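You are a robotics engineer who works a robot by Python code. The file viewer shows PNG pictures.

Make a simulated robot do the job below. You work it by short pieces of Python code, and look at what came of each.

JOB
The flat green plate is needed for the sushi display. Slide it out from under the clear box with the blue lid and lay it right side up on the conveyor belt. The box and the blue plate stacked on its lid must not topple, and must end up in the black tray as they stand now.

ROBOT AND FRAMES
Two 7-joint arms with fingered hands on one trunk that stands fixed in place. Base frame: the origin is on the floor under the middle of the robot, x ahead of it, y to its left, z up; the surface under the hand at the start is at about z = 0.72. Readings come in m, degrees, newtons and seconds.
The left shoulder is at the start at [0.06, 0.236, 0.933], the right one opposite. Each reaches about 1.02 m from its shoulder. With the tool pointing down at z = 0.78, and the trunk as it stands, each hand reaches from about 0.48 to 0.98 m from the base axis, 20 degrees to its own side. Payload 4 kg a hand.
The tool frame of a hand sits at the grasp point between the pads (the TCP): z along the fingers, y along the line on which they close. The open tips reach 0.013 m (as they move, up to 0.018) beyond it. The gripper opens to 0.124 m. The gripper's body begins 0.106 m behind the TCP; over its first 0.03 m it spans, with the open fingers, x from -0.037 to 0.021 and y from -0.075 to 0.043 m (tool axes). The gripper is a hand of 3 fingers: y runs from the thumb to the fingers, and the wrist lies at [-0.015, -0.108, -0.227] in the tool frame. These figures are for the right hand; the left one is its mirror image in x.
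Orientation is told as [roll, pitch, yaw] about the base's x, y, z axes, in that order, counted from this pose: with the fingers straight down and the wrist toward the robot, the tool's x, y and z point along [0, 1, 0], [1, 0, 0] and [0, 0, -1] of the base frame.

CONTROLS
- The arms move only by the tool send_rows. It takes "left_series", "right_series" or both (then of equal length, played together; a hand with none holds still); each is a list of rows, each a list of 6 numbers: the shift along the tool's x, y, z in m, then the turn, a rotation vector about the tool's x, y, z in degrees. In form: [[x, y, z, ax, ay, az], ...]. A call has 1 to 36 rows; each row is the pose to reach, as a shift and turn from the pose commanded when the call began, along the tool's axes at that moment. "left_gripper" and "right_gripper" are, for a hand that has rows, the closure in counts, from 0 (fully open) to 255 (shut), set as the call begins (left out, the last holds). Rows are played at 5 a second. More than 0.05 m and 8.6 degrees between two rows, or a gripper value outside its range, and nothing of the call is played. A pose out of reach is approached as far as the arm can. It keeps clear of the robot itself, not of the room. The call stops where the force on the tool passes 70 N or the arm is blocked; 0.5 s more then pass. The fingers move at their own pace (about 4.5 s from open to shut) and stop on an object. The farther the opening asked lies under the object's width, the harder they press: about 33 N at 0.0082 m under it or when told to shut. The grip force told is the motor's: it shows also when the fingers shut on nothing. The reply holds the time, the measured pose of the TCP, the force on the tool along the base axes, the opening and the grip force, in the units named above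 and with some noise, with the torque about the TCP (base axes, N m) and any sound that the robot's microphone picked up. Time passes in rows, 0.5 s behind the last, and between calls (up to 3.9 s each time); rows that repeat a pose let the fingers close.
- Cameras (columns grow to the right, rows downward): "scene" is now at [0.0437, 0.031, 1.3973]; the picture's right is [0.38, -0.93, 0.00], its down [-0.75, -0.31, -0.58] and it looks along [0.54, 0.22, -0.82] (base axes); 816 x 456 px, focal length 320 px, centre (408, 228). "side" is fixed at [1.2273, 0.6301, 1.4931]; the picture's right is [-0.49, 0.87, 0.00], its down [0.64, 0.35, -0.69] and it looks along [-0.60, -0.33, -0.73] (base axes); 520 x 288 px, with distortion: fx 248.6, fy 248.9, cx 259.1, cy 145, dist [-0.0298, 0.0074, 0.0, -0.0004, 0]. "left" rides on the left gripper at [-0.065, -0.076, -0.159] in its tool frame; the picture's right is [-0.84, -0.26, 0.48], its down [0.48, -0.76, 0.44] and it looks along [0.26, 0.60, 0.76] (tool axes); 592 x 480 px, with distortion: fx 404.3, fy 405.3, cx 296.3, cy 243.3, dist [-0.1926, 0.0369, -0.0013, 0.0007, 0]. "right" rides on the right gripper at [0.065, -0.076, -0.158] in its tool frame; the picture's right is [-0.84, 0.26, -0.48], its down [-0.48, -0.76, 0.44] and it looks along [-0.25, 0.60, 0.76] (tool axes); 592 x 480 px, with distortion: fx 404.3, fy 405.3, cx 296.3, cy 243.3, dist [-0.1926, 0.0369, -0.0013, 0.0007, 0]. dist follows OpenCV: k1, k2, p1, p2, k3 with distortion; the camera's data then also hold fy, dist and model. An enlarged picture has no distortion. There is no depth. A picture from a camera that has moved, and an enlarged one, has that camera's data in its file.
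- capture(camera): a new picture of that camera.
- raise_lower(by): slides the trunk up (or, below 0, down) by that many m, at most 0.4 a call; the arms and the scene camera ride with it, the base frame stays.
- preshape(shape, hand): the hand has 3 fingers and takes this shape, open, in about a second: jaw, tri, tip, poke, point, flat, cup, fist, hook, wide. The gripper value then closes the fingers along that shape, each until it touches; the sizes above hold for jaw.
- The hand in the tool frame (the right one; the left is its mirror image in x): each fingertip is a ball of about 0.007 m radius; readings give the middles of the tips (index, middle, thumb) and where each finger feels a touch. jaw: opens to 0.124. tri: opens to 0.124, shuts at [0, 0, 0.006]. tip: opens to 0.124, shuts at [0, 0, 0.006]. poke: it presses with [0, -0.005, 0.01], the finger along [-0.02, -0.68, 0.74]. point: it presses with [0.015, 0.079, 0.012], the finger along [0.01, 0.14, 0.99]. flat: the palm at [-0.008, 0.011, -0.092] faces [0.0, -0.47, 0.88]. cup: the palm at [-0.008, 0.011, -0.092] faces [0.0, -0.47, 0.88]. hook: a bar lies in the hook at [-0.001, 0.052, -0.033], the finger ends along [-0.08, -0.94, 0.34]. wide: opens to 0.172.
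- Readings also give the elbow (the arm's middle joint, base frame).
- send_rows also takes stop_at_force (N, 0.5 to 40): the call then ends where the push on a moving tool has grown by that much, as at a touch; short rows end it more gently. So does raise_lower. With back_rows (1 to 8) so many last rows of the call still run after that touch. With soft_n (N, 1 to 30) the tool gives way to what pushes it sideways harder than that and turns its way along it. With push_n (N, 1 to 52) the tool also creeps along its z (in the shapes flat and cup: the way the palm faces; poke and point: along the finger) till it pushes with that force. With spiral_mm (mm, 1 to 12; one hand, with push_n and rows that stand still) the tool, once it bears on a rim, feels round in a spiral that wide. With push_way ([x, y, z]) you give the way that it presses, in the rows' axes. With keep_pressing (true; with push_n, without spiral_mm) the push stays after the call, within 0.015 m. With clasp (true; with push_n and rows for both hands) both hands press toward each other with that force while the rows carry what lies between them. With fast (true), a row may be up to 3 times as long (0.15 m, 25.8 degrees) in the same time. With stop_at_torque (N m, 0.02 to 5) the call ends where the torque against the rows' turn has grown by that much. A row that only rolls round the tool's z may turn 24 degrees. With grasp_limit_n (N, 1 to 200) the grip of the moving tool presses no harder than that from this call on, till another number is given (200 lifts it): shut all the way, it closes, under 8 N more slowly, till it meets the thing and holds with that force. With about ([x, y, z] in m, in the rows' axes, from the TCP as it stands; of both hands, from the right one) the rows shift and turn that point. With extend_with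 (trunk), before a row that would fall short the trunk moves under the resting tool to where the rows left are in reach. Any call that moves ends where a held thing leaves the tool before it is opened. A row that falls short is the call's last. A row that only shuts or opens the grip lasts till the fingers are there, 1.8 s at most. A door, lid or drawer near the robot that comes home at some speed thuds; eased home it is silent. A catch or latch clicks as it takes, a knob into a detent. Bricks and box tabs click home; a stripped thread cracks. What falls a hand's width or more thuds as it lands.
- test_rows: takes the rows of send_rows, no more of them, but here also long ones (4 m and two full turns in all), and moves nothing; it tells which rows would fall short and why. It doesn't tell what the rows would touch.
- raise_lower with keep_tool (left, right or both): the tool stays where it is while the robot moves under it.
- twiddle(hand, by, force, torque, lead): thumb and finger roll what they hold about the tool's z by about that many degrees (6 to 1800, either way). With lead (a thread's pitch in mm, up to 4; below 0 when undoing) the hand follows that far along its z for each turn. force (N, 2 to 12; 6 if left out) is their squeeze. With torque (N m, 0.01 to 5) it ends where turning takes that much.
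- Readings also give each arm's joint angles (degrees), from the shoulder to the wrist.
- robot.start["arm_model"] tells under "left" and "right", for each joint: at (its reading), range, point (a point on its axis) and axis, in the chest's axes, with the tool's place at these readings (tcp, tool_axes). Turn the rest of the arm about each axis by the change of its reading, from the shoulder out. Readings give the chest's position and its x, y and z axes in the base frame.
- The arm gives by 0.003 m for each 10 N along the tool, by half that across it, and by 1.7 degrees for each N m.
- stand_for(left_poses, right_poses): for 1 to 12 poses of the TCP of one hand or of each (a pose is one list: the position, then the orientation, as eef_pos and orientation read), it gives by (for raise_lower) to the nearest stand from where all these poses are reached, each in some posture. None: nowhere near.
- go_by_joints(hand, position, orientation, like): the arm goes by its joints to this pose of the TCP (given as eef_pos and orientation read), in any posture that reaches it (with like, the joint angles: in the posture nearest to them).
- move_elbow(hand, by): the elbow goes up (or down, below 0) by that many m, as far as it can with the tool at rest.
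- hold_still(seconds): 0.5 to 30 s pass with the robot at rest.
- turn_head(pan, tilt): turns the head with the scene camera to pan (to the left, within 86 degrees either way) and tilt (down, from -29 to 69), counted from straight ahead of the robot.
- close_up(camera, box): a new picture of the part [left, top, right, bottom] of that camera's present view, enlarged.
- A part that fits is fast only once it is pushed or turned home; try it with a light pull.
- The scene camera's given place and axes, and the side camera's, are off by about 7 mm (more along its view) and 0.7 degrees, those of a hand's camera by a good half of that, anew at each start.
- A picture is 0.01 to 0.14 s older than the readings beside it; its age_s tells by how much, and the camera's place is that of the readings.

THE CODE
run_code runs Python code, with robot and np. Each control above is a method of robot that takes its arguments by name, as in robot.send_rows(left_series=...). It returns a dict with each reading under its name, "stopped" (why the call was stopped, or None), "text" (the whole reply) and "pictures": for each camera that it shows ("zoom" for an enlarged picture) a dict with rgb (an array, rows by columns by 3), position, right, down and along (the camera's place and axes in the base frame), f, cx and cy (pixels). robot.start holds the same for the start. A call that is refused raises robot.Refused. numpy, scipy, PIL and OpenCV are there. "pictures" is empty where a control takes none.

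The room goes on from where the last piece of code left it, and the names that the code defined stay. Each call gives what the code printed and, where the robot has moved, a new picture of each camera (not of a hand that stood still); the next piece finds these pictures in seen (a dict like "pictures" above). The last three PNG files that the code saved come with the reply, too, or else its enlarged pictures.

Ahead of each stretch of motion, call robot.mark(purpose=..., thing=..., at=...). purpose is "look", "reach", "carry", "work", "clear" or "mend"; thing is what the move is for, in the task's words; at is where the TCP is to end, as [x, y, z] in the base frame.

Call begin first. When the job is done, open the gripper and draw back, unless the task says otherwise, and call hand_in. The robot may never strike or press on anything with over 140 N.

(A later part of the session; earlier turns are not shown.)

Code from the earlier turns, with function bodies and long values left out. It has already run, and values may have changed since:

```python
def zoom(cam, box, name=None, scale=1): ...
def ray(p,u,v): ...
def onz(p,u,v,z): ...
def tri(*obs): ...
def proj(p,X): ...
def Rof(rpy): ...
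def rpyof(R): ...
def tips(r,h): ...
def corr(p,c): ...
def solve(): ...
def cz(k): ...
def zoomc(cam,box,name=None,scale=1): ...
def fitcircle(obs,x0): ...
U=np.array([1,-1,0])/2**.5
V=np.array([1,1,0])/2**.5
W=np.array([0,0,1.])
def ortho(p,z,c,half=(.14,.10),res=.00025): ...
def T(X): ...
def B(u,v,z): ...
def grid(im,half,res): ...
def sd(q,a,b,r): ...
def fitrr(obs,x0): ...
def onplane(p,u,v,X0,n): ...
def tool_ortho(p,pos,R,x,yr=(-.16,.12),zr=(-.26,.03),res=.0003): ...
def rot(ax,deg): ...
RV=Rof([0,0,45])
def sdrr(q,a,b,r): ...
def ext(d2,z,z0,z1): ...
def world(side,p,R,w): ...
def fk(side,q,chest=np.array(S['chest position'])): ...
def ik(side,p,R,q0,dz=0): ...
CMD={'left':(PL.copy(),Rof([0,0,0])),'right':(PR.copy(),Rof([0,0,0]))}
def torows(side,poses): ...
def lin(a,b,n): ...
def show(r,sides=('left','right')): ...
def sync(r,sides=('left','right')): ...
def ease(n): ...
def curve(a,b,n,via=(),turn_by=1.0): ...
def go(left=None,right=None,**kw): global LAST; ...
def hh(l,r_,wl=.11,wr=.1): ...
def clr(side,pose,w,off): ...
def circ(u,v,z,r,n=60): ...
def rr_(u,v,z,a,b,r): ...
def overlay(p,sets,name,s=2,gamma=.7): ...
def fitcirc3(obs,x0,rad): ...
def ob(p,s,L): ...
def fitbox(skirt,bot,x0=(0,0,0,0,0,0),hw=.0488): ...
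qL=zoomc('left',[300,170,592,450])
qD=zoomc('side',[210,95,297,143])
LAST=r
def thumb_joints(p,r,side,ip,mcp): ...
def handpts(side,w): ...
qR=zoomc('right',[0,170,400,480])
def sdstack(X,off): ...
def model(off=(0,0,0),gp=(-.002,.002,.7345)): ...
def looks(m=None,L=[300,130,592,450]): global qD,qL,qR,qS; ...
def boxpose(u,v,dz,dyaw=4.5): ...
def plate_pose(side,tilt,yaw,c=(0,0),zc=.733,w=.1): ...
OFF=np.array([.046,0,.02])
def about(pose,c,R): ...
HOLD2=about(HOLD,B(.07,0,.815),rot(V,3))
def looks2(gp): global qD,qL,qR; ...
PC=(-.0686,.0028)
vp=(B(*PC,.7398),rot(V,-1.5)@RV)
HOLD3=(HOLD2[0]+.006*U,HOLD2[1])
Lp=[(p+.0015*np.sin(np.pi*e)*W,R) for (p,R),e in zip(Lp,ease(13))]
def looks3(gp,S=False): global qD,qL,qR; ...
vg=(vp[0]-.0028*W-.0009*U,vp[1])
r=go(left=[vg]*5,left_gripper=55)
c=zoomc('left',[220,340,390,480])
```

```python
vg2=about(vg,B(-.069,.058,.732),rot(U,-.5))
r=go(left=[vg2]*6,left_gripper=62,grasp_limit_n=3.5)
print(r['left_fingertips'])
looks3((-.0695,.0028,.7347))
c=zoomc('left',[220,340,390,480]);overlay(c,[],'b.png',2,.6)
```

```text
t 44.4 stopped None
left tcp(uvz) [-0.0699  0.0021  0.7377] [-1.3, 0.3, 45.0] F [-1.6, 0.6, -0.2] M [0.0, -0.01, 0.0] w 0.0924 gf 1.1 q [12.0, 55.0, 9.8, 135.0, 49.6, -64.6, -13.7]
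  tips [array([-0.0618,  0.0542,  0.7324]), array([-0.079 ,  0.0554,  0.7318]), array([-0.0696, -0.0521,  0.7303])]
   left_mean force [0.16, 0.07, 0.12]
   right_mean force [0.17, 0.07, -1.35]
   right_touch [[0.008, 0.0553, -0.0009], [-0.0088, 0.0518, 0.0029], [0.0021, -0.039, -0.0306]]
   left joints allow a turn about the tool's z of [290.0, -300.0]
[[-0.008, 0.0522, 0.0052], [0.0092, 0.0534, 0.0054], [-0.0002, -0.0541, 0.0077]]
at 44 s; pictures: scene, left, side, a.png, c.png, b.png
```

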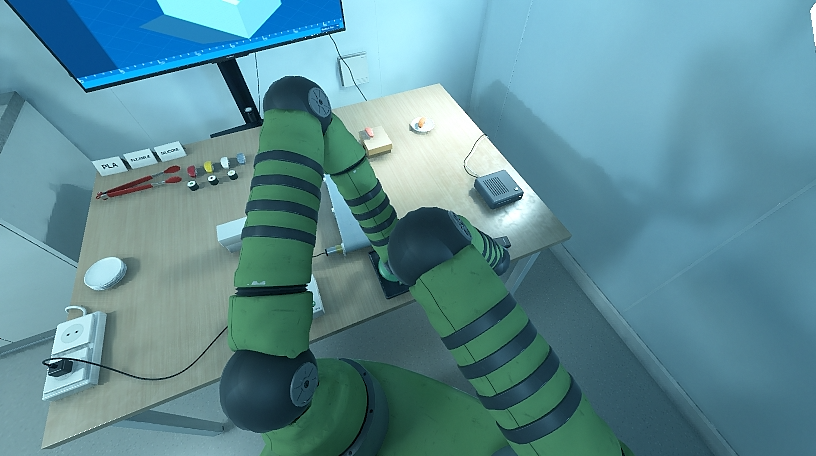

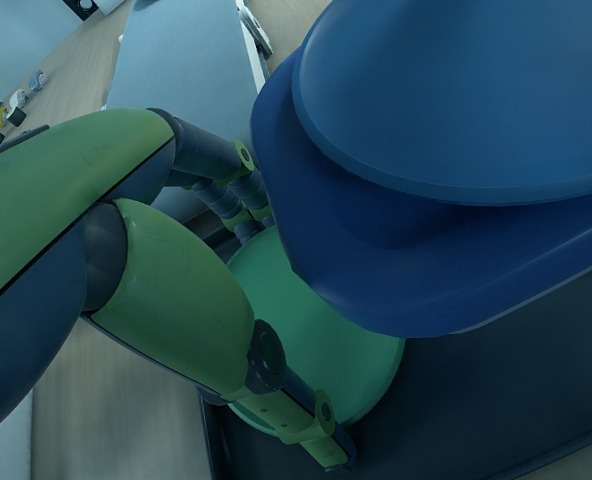

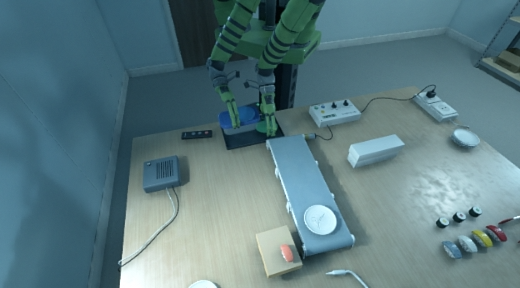

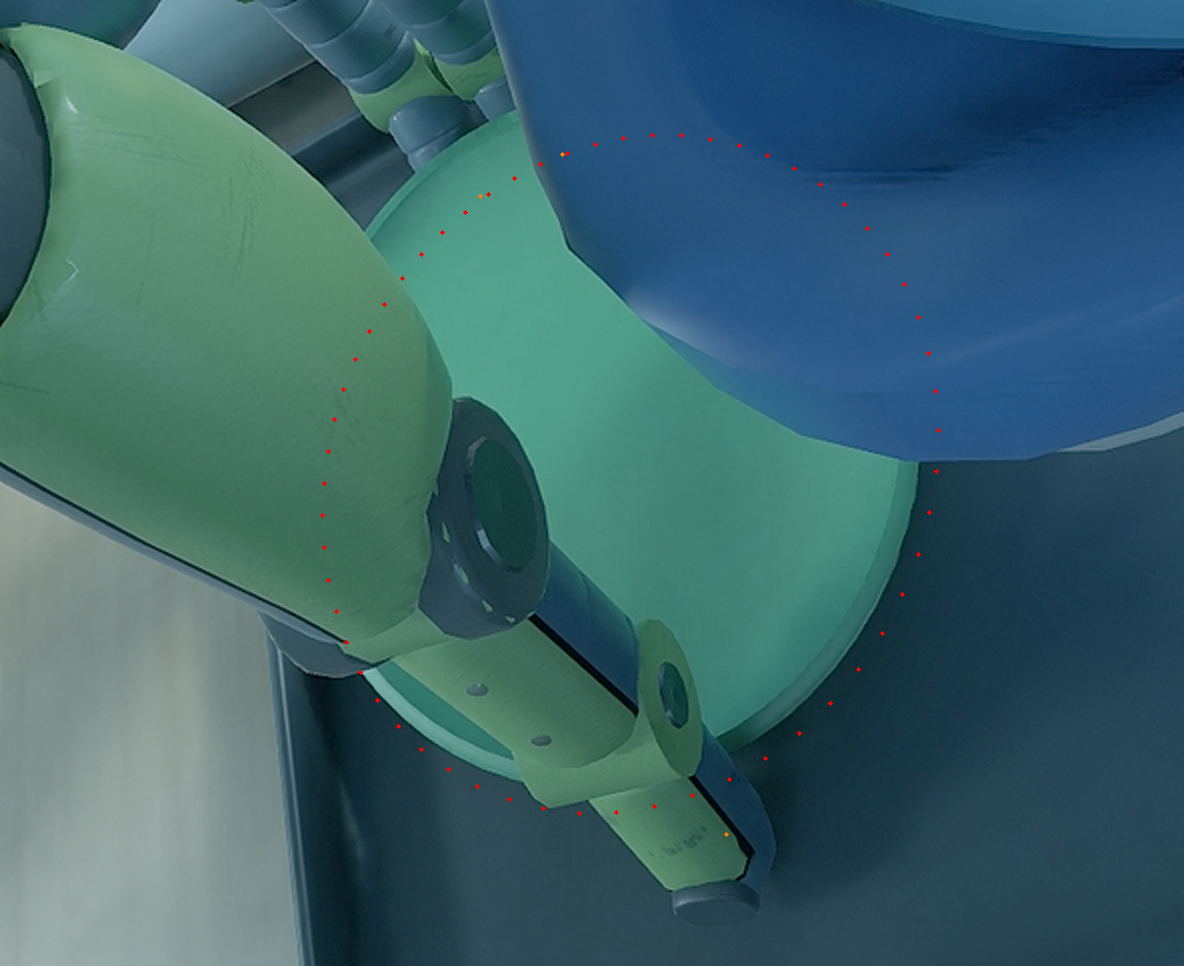

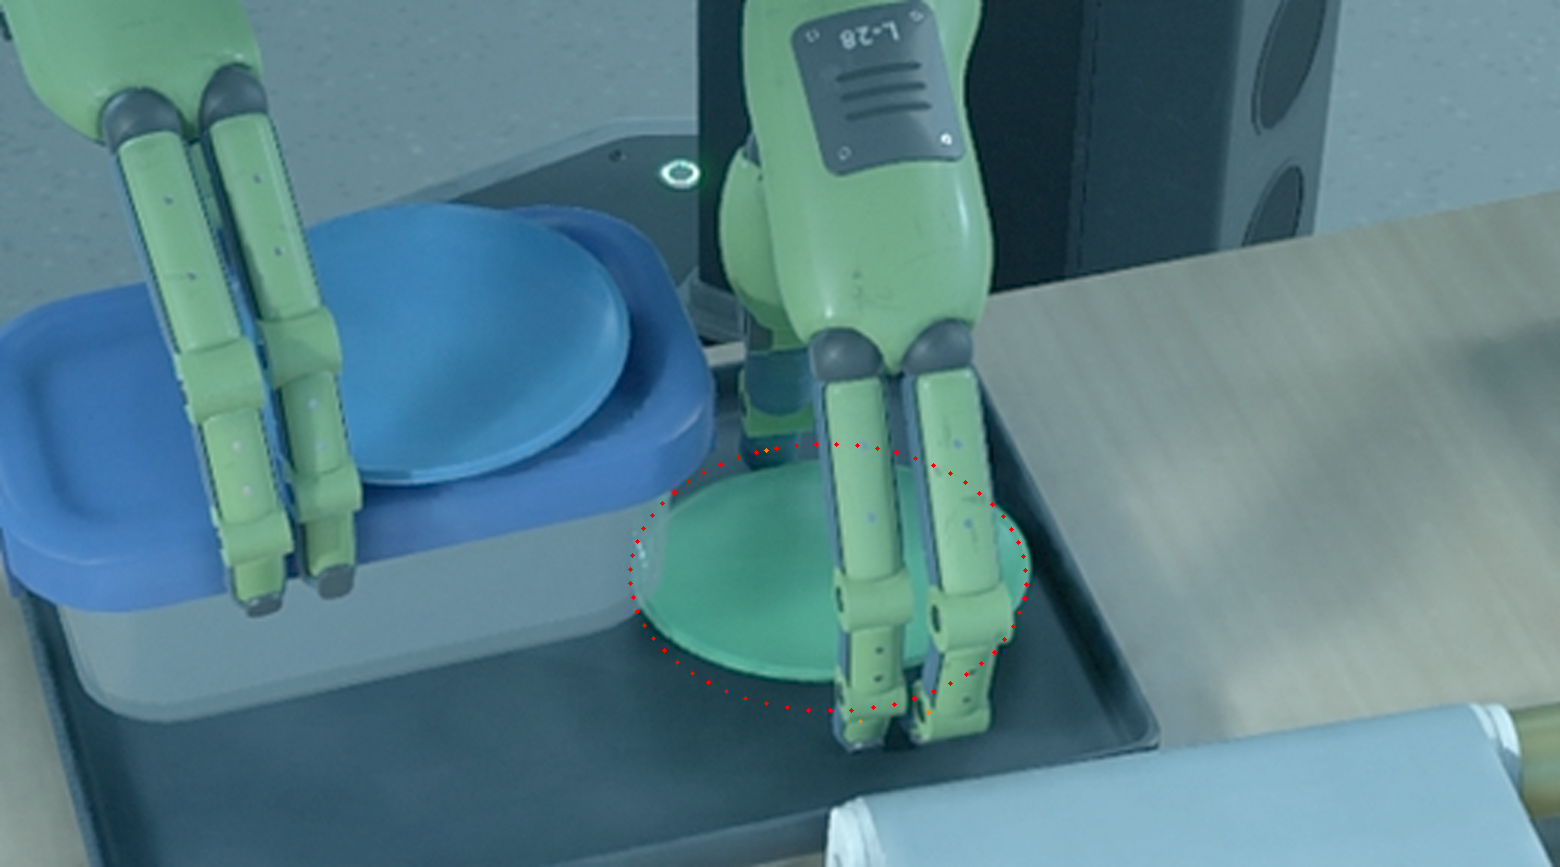

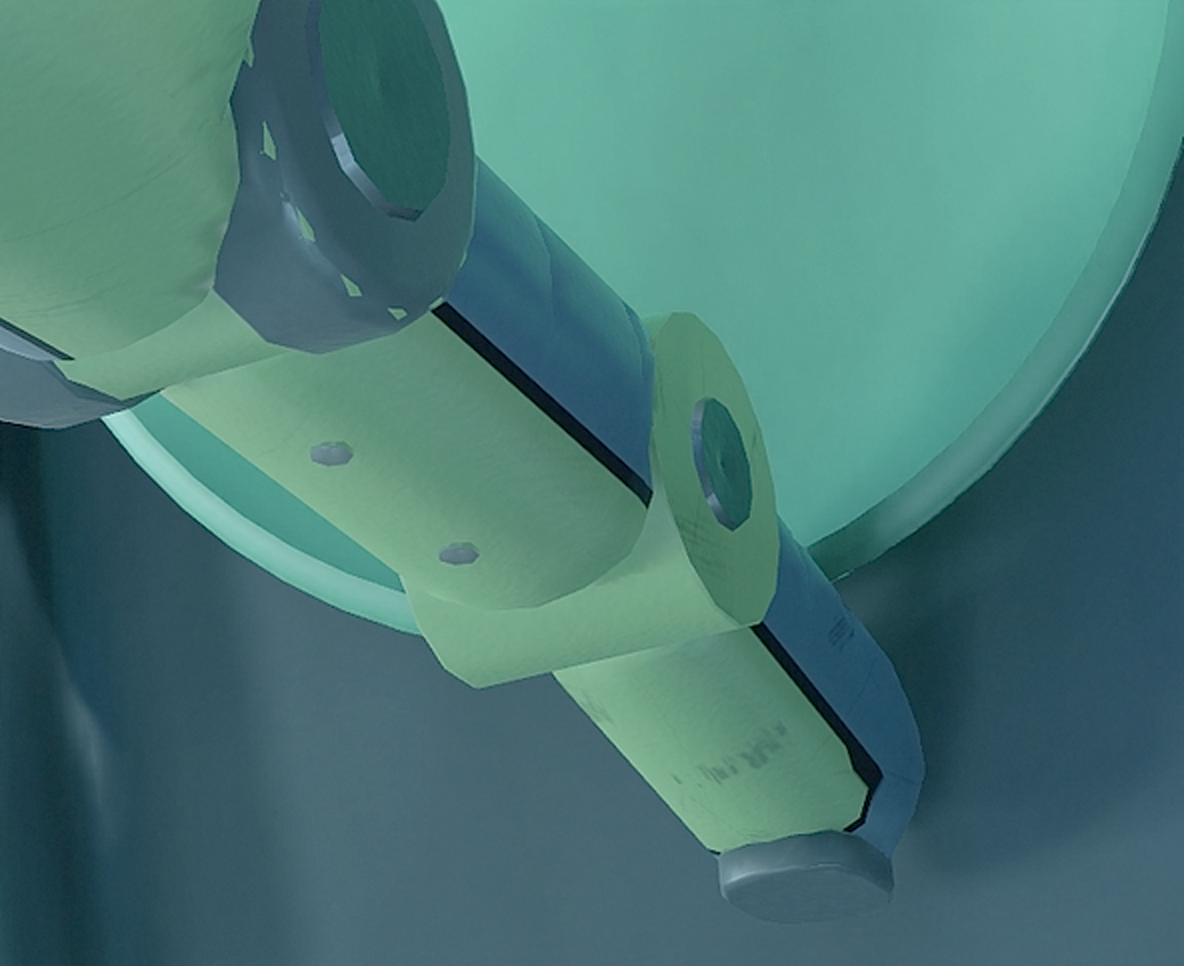

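```python
r=robot.hold_still(seconds=0.5);LAST=r;show(r,['left']);print(r['left_fingertips'])
green=ob(qL,2,[(367,232),(430,164),(515,112),(917,470),(893,578),(840,662),(780,722),(730,753),(515,779),(430,741),(365,678)])+ob(qD,3,[(642,612),(700,656),(815,682),(915,665),(1030,565),(1000,505),(905,464),(805,459),(720,472),(675,499)])
print(fitcirc3(green,[-.07,0,.734,0,0],.0502))
print(thumb_joints(qL,r,'left',(675/2,695/2),(502/2,503/2)))
looks3((-.0695,.0028,.7347))
a=zoomc('right',[0,170,200,390]);overlay(a,[],'b.png',2,.6)
```

```text
t 44.9 stopped None
left tcp(uvz) [-0.0699  0.0021  0.7377] [-1.3, 0.3, 45.0] F [0.2, -0.5, 0.5] M [0.01, 0.0, 0.01] w 0.0929 gf 0.0 q [12.0, 55.0, 9.8, 135.0, 49.6, -64.6, -13.7]
  tips [array([-0.0618,  0.0542,  0.7324]), array([-0.079 ,  0.0554,  0.7318]), array([-0.0692, -0.0532,  0.7316])]
   left_mean force [-0.16, 0.13, -0.01]
   right_mean force [0.11, -0.14, -1.22]
   right_touch [[0.0084, 0.0543, -0.0007], [-0.0093, 0.0511, 0.0027], [0.0024, -0.0389, -0.0303]]
[[-0.008, 0.0522, 0.0052], [0.0092, 0.0534, 0.0054], [-0.0006, -0.0552, 0.0064]]
(array([-0.0689,  0.0055,  0.7405]), array([-0.3112, -8.2328]), np.float64(0.00158859864714294))
[array([-0.0095, -0.0432, -0.0193]), array([-0.0145, -0.0321, -0.0597])]
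at 45 s; pictures: scene, side, a.png, c.png, b.png
```

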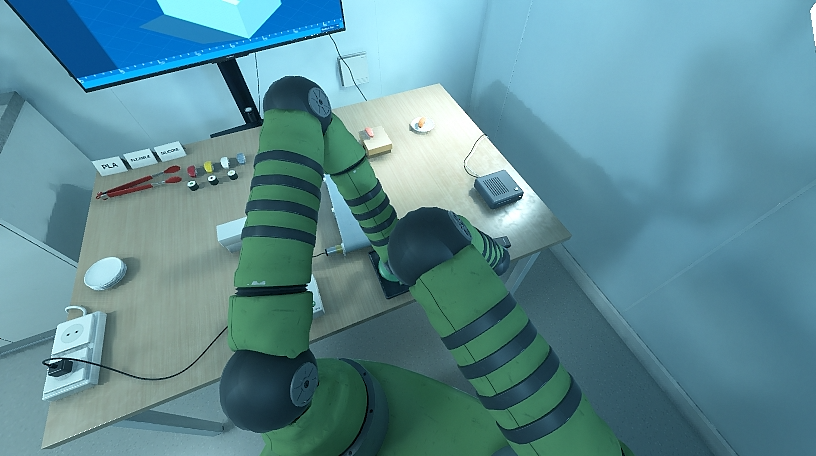

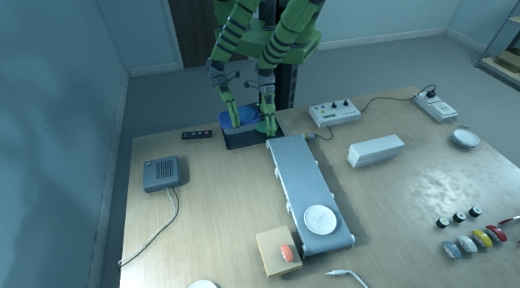

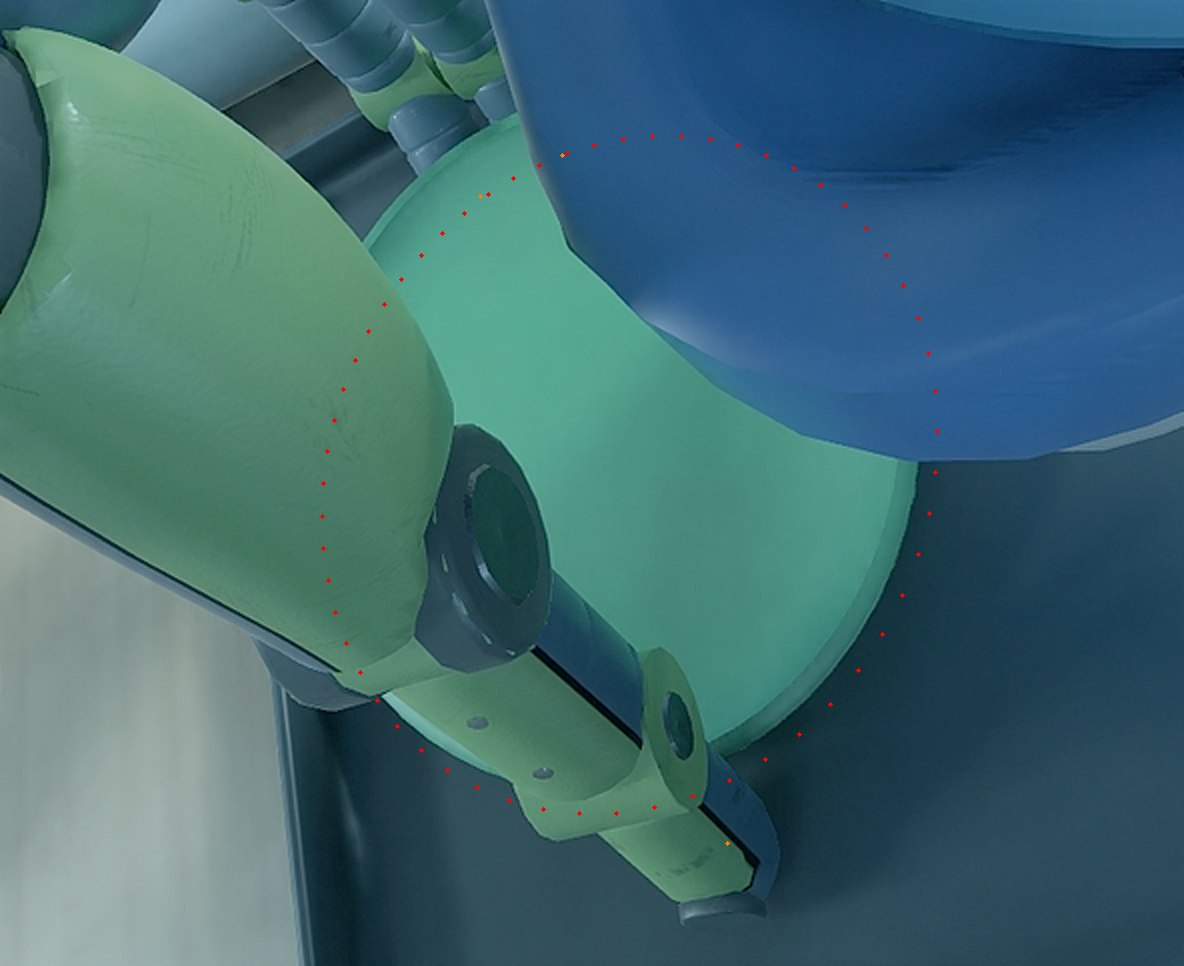

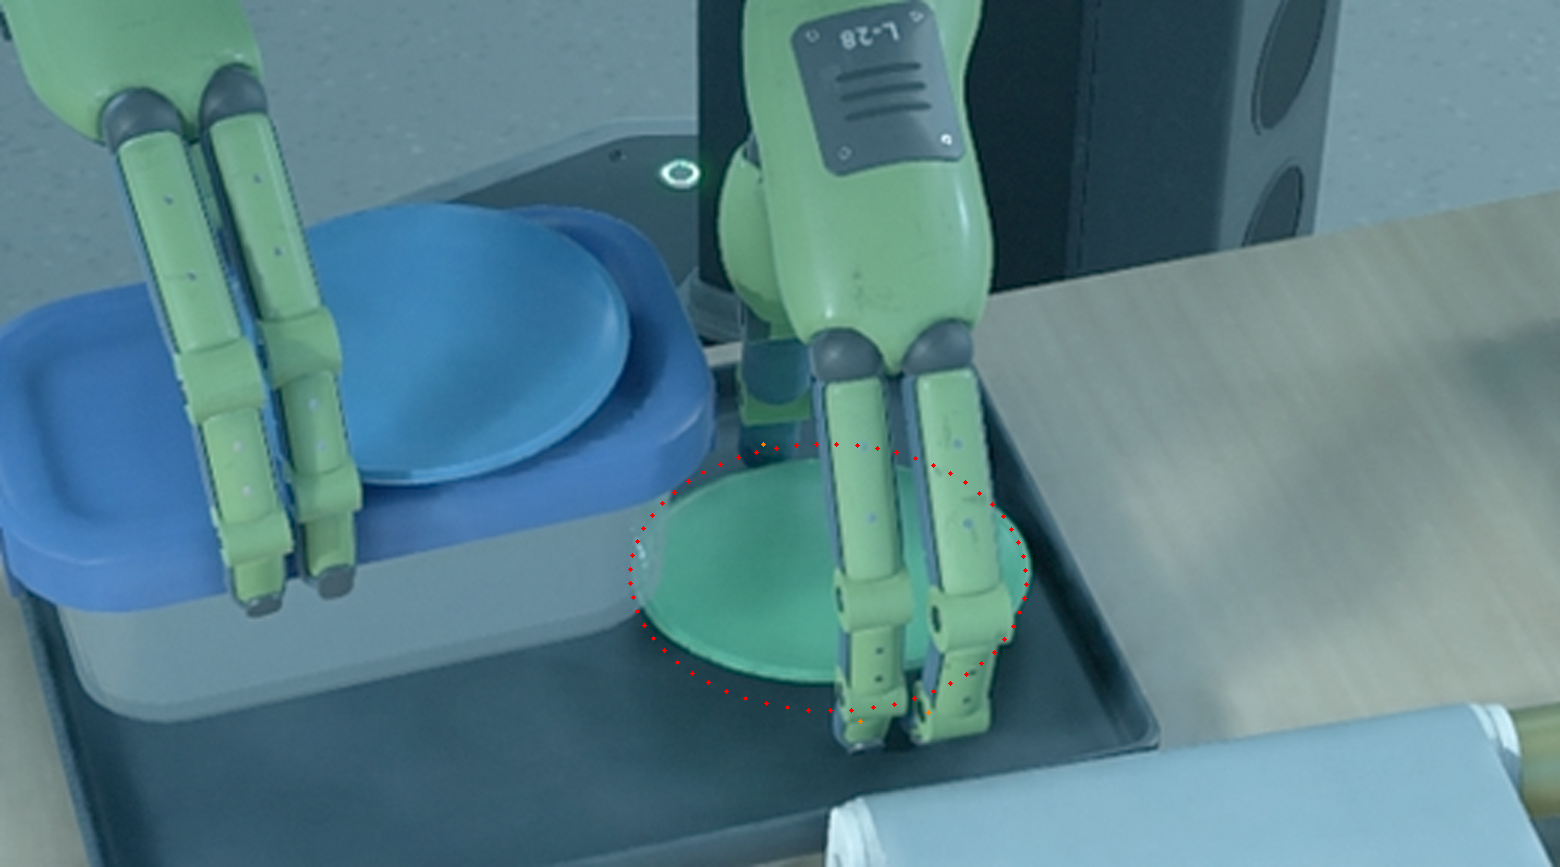

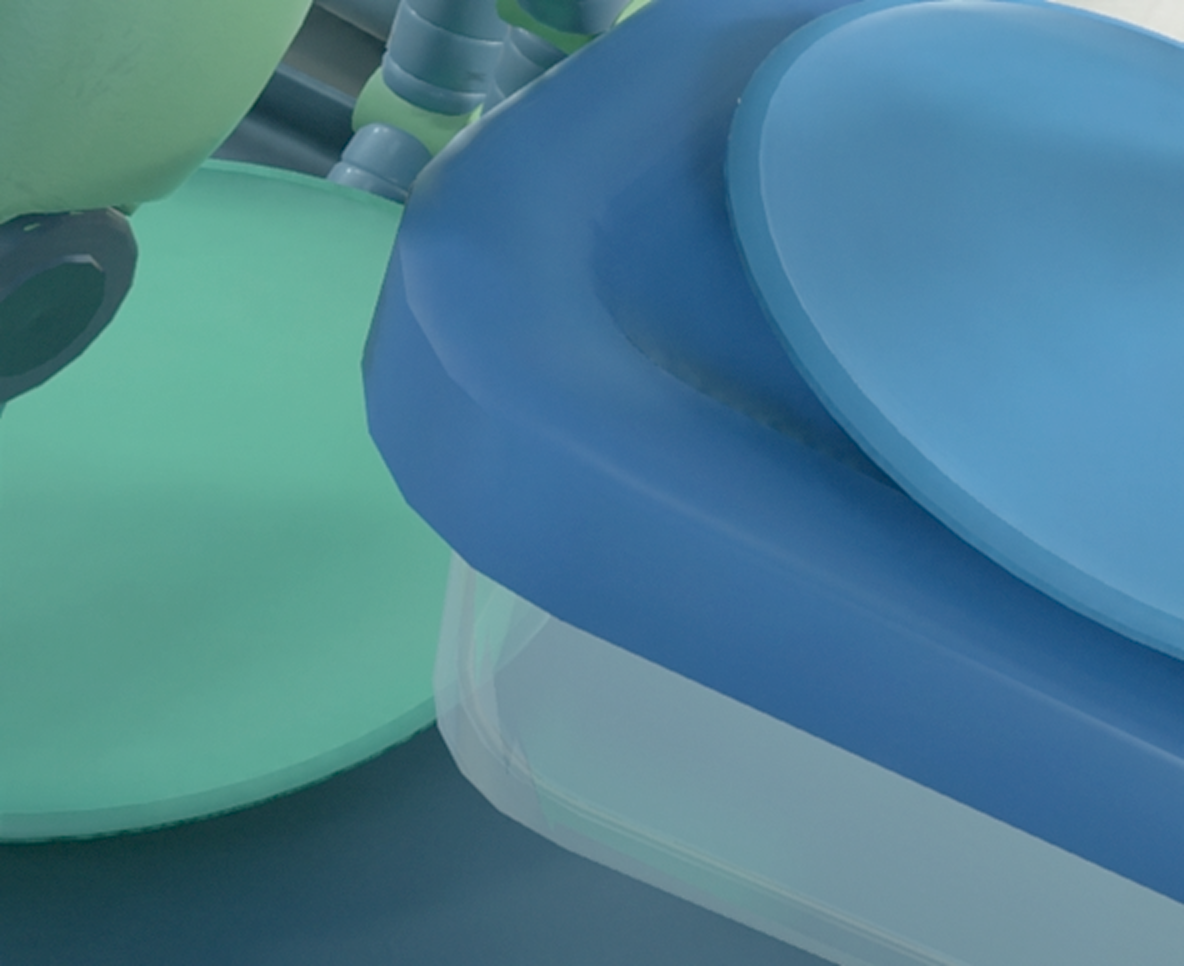

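```python
RP=rot(U,2.0)@rot(V,-1.0)@RV
vg3=(B(-.0692,.0045,.7380),RP)
robot.mark(purpose='mend',thing='flat green plate',at=[float(x) for x in vg3[0]])
r=go(left=[CMD['left']]*3+curve(CMD['left'],vg3,4),left_gripper=40)
looks3((-.0692,.0045,.7347))
```

```text
t 47.3 stopped None
left tcp(uvz) [-0.0701  0.0043  0.7382] [-1.1, -1.8, 45.0] F [-0.3, 0.1, 0.2] M [-0.02, 0.02, -0.01] w 0.103 gf 0.0 q [11.1, 56.1, 9.5, 135.1, 49.1, -67.3, -12.4]
  tips [array([-0.0623,  0.0634,  0.735 ]), array([-0.0787,  0.0641,  0.7342]), array([-0.0699, -0.0567,  0.7322])]
   right_touch [[0.0085, 0.0554, -0.0009], [-0.0088, 0.0519, 0.0026], [0.0019, -0.0393, -0.0302]]
   left joints allow a turn about the tool's z of [300.0, -290.0]
at 47 s; pictures: scene, left, side, a.png, c.png
```

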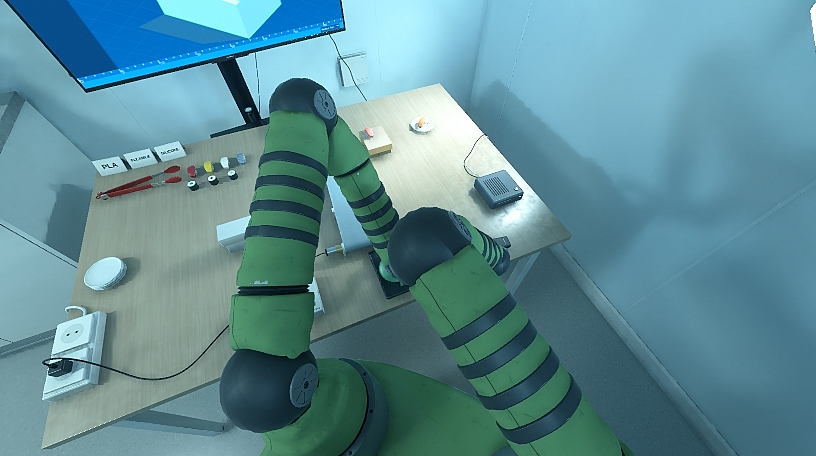

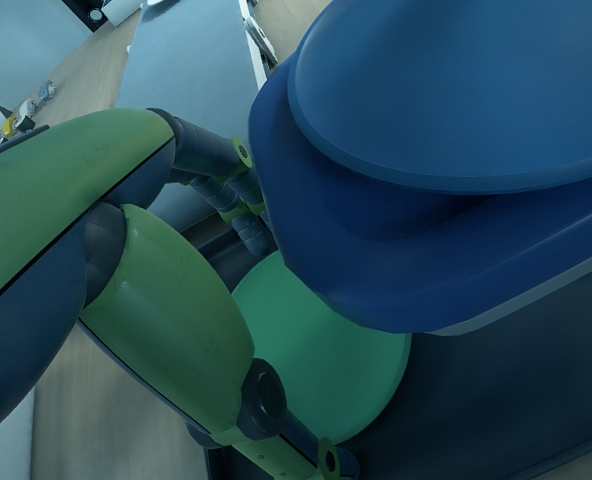

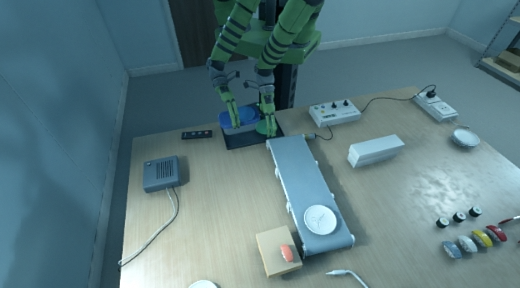

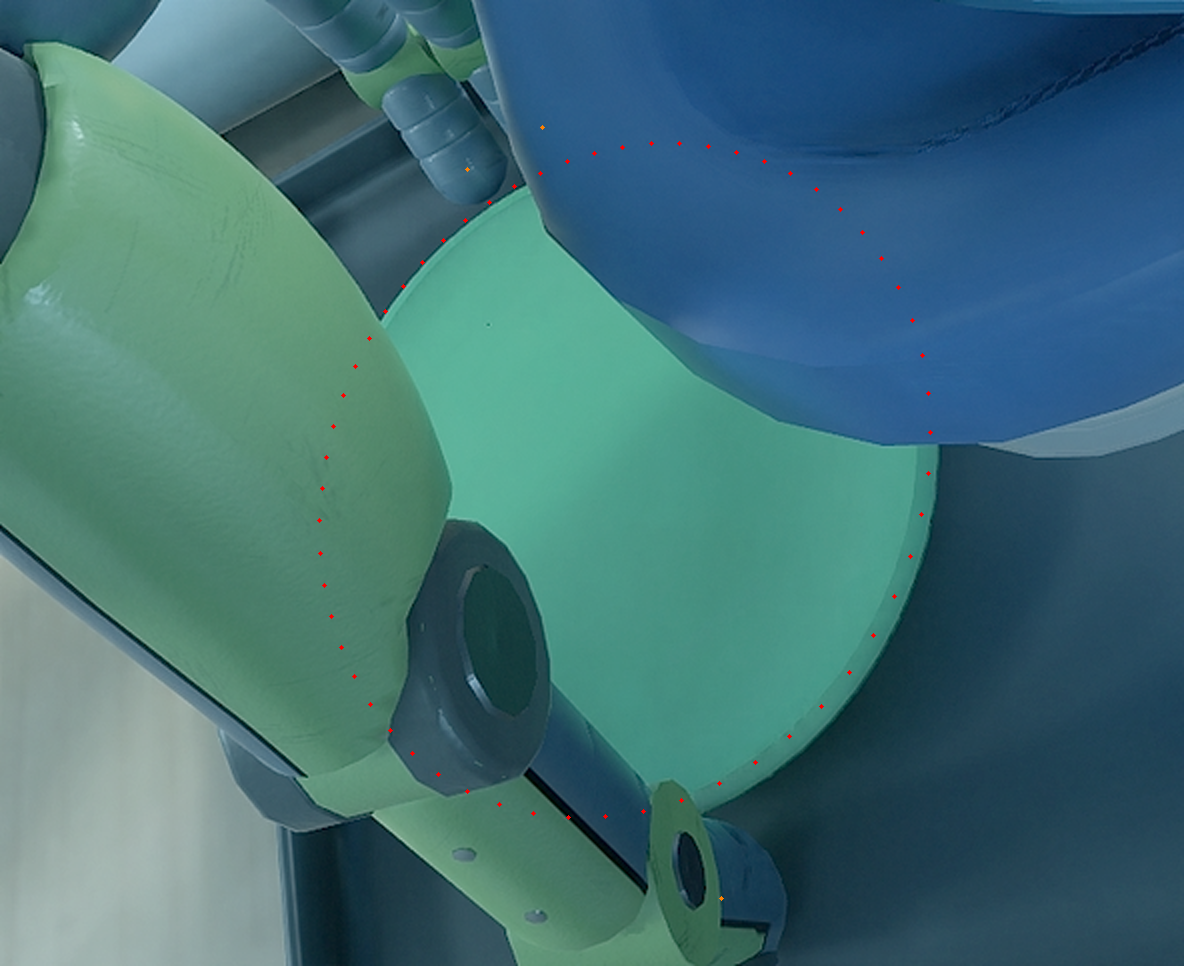

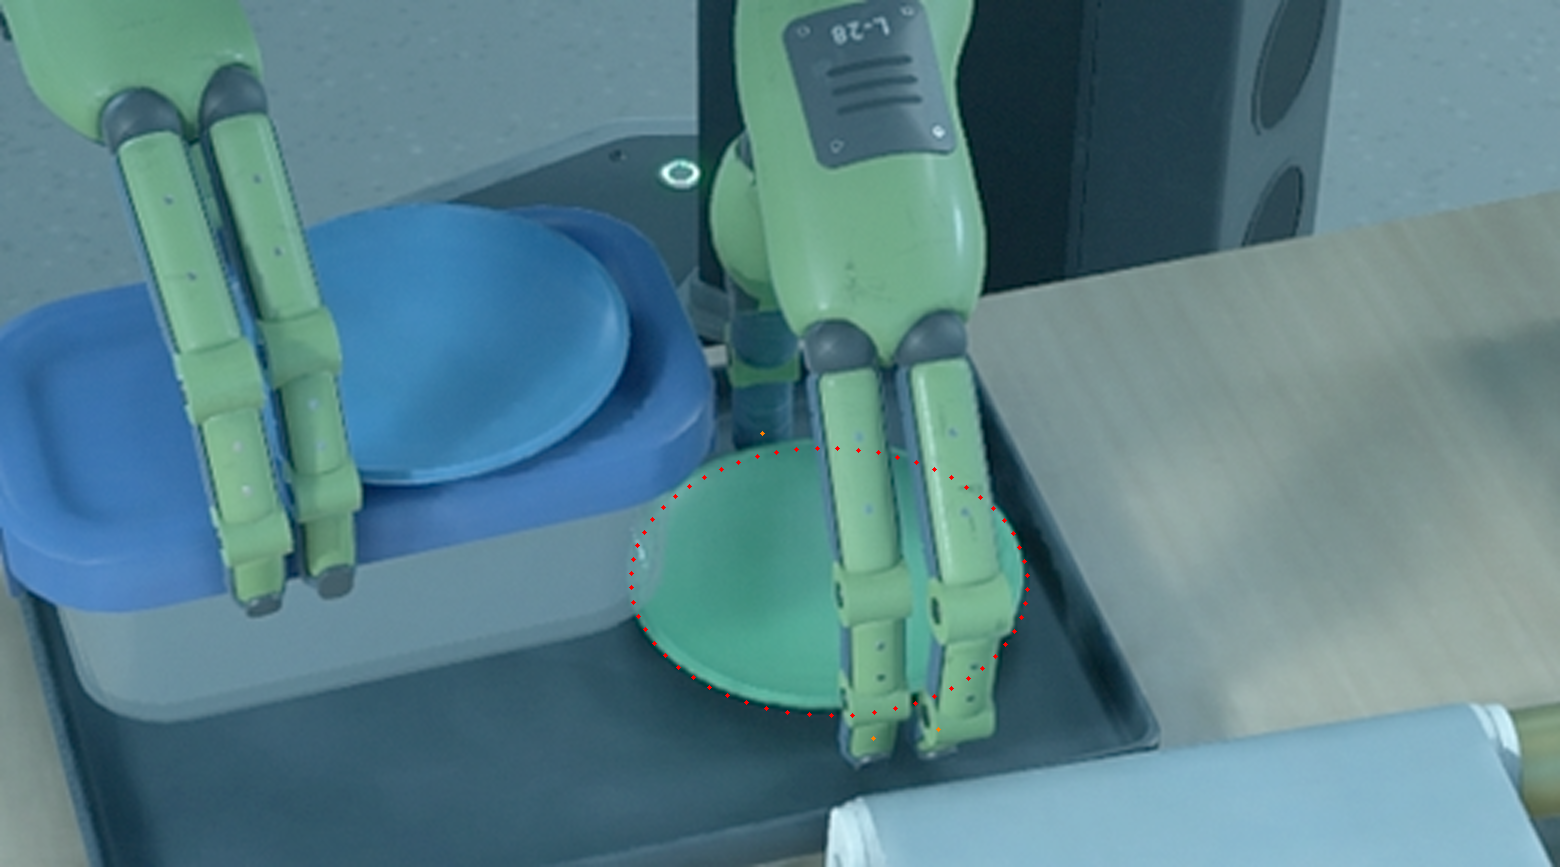

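```python
vg4=(vg3[0]+.001*U-.0015*V+.0005*W,RP)
r=go(left=[vg4]*8,left_gripper=59,grasp_limit_n=7)
print(r['left_fingertips'])
looks3((-.069,.003,.7347))
```

```text
t 49.4 stopped None
left tcp(uvz) [-0.0674  0.0028  0.7394] [-1.1, -1.8, 45.0] F [0.0, 0.4, 0.8] M [-0.02, 0.0, 0.0] w 0.0962 gf 4.4 q [10.8, 56.0, 9.6, 135.2, 49.5, -67.4, -12.4]
  tips [array([-0.059 ,  0.0582,  0.7362]), array([-0.076 ,  0.0592,  0.7349]), array([-0.067 , -0.0507,  0.732 ])]
   left_mean force [-0.05, 0.11, 0.5]
   left_touch [[-0.0081, 0.0484, 0.0047], [0.0079, 0.0499, 0.0042], [0.0001, -0.0482, 0.0032]]
   right_mean force [-0.02, 0.0, -1.41]
   right_touch [[0.0077, 0.0553, -0.0009], [-0.0088, 0.0518, 0.0039], [0.0014, -0.0384, -0.029]]
   left joints allow a turn about the tool's z of [300.0, -290.0]
[[-0.0083, 0.0553, 0.0051], [0.0087, 0.0563, 0.0061], [-0.0003, -0.0537, 0.0057]]
at 49 s; pictures: scene, left, side, a.png, c.png
```

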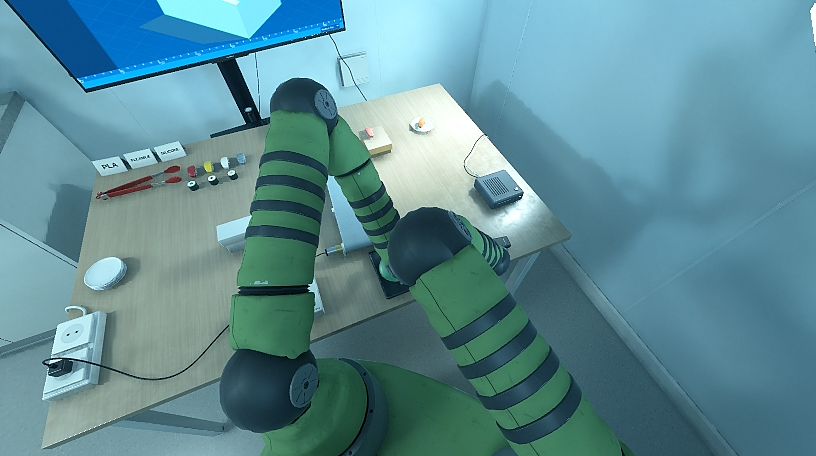

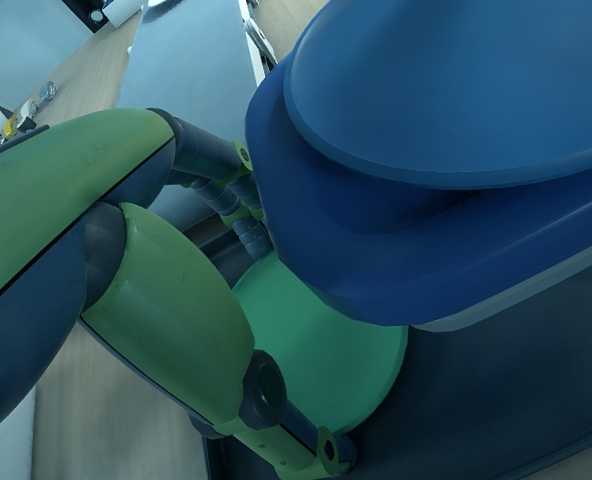

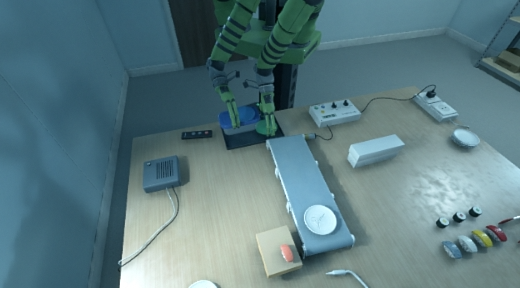

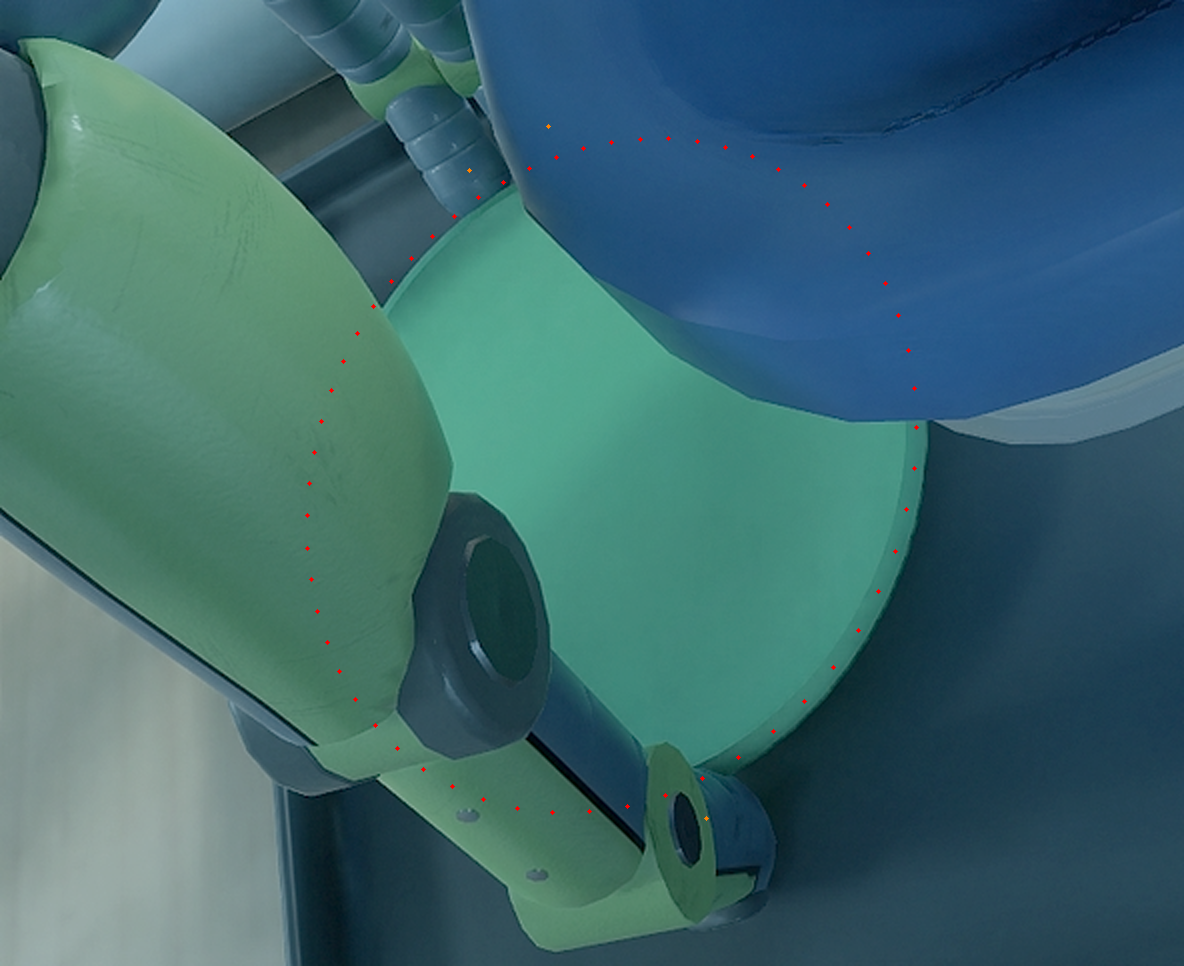

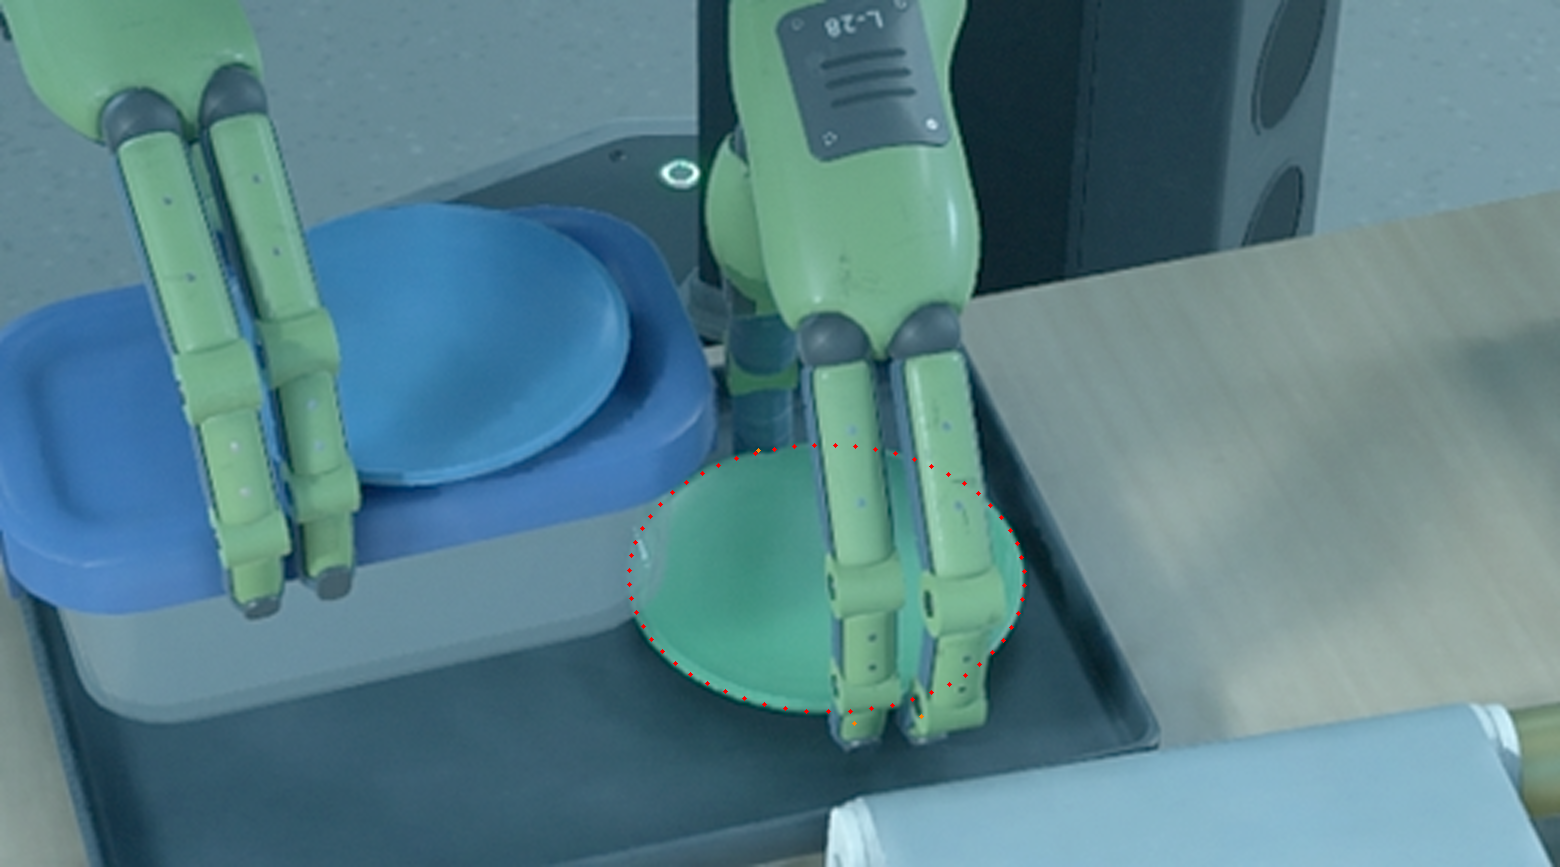

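```python
BELT=B(-.111,.235,.7394+.0394)
robot.mark(purpose='carry',thing='flat green plate',at=[float(x) for x in BELT])
l1=(vg4[0]+.010*W-.005*U,RP)
r=go(left=curve(CMD['left'],l1,5,via=[vg4[0]+.006*W]))
looks3((-.073,.003,.7447))
```

```text
t 51.0 stopped None
left tcp(uvz) [-0.0735  0.0029  0.7487] [-1.1, -1.8, 45.0] F [0.2, 0.5, 0.2] M [0.0, -0.05, 0.0] w 0.0962 gf 1.5 q [10.8, 54.4, 9.7, 136.5, 49.8, -67.2, -12.5]
  tips [array([-0.0651,  0.0583,  0.7455]), array([-0.0822,  0.0606,  0.746 ]), array([-0.075 , -0.0516,  0.7418])]
   left_touch [[-0.007, 0.0495, 0.0044], None, [0.0, -0.0472, 0.0034]]
   right_touch [[0.007, 0.0546, -0.0014], [-0.0089, 0.0523, 0.0042], [0.0013, -0.039, -0.0292]]
   left joints allow a turn about the tool's z of [300.0, -300.0]
at 51 s; pictures: scene, left, side, a.png, c.png
```

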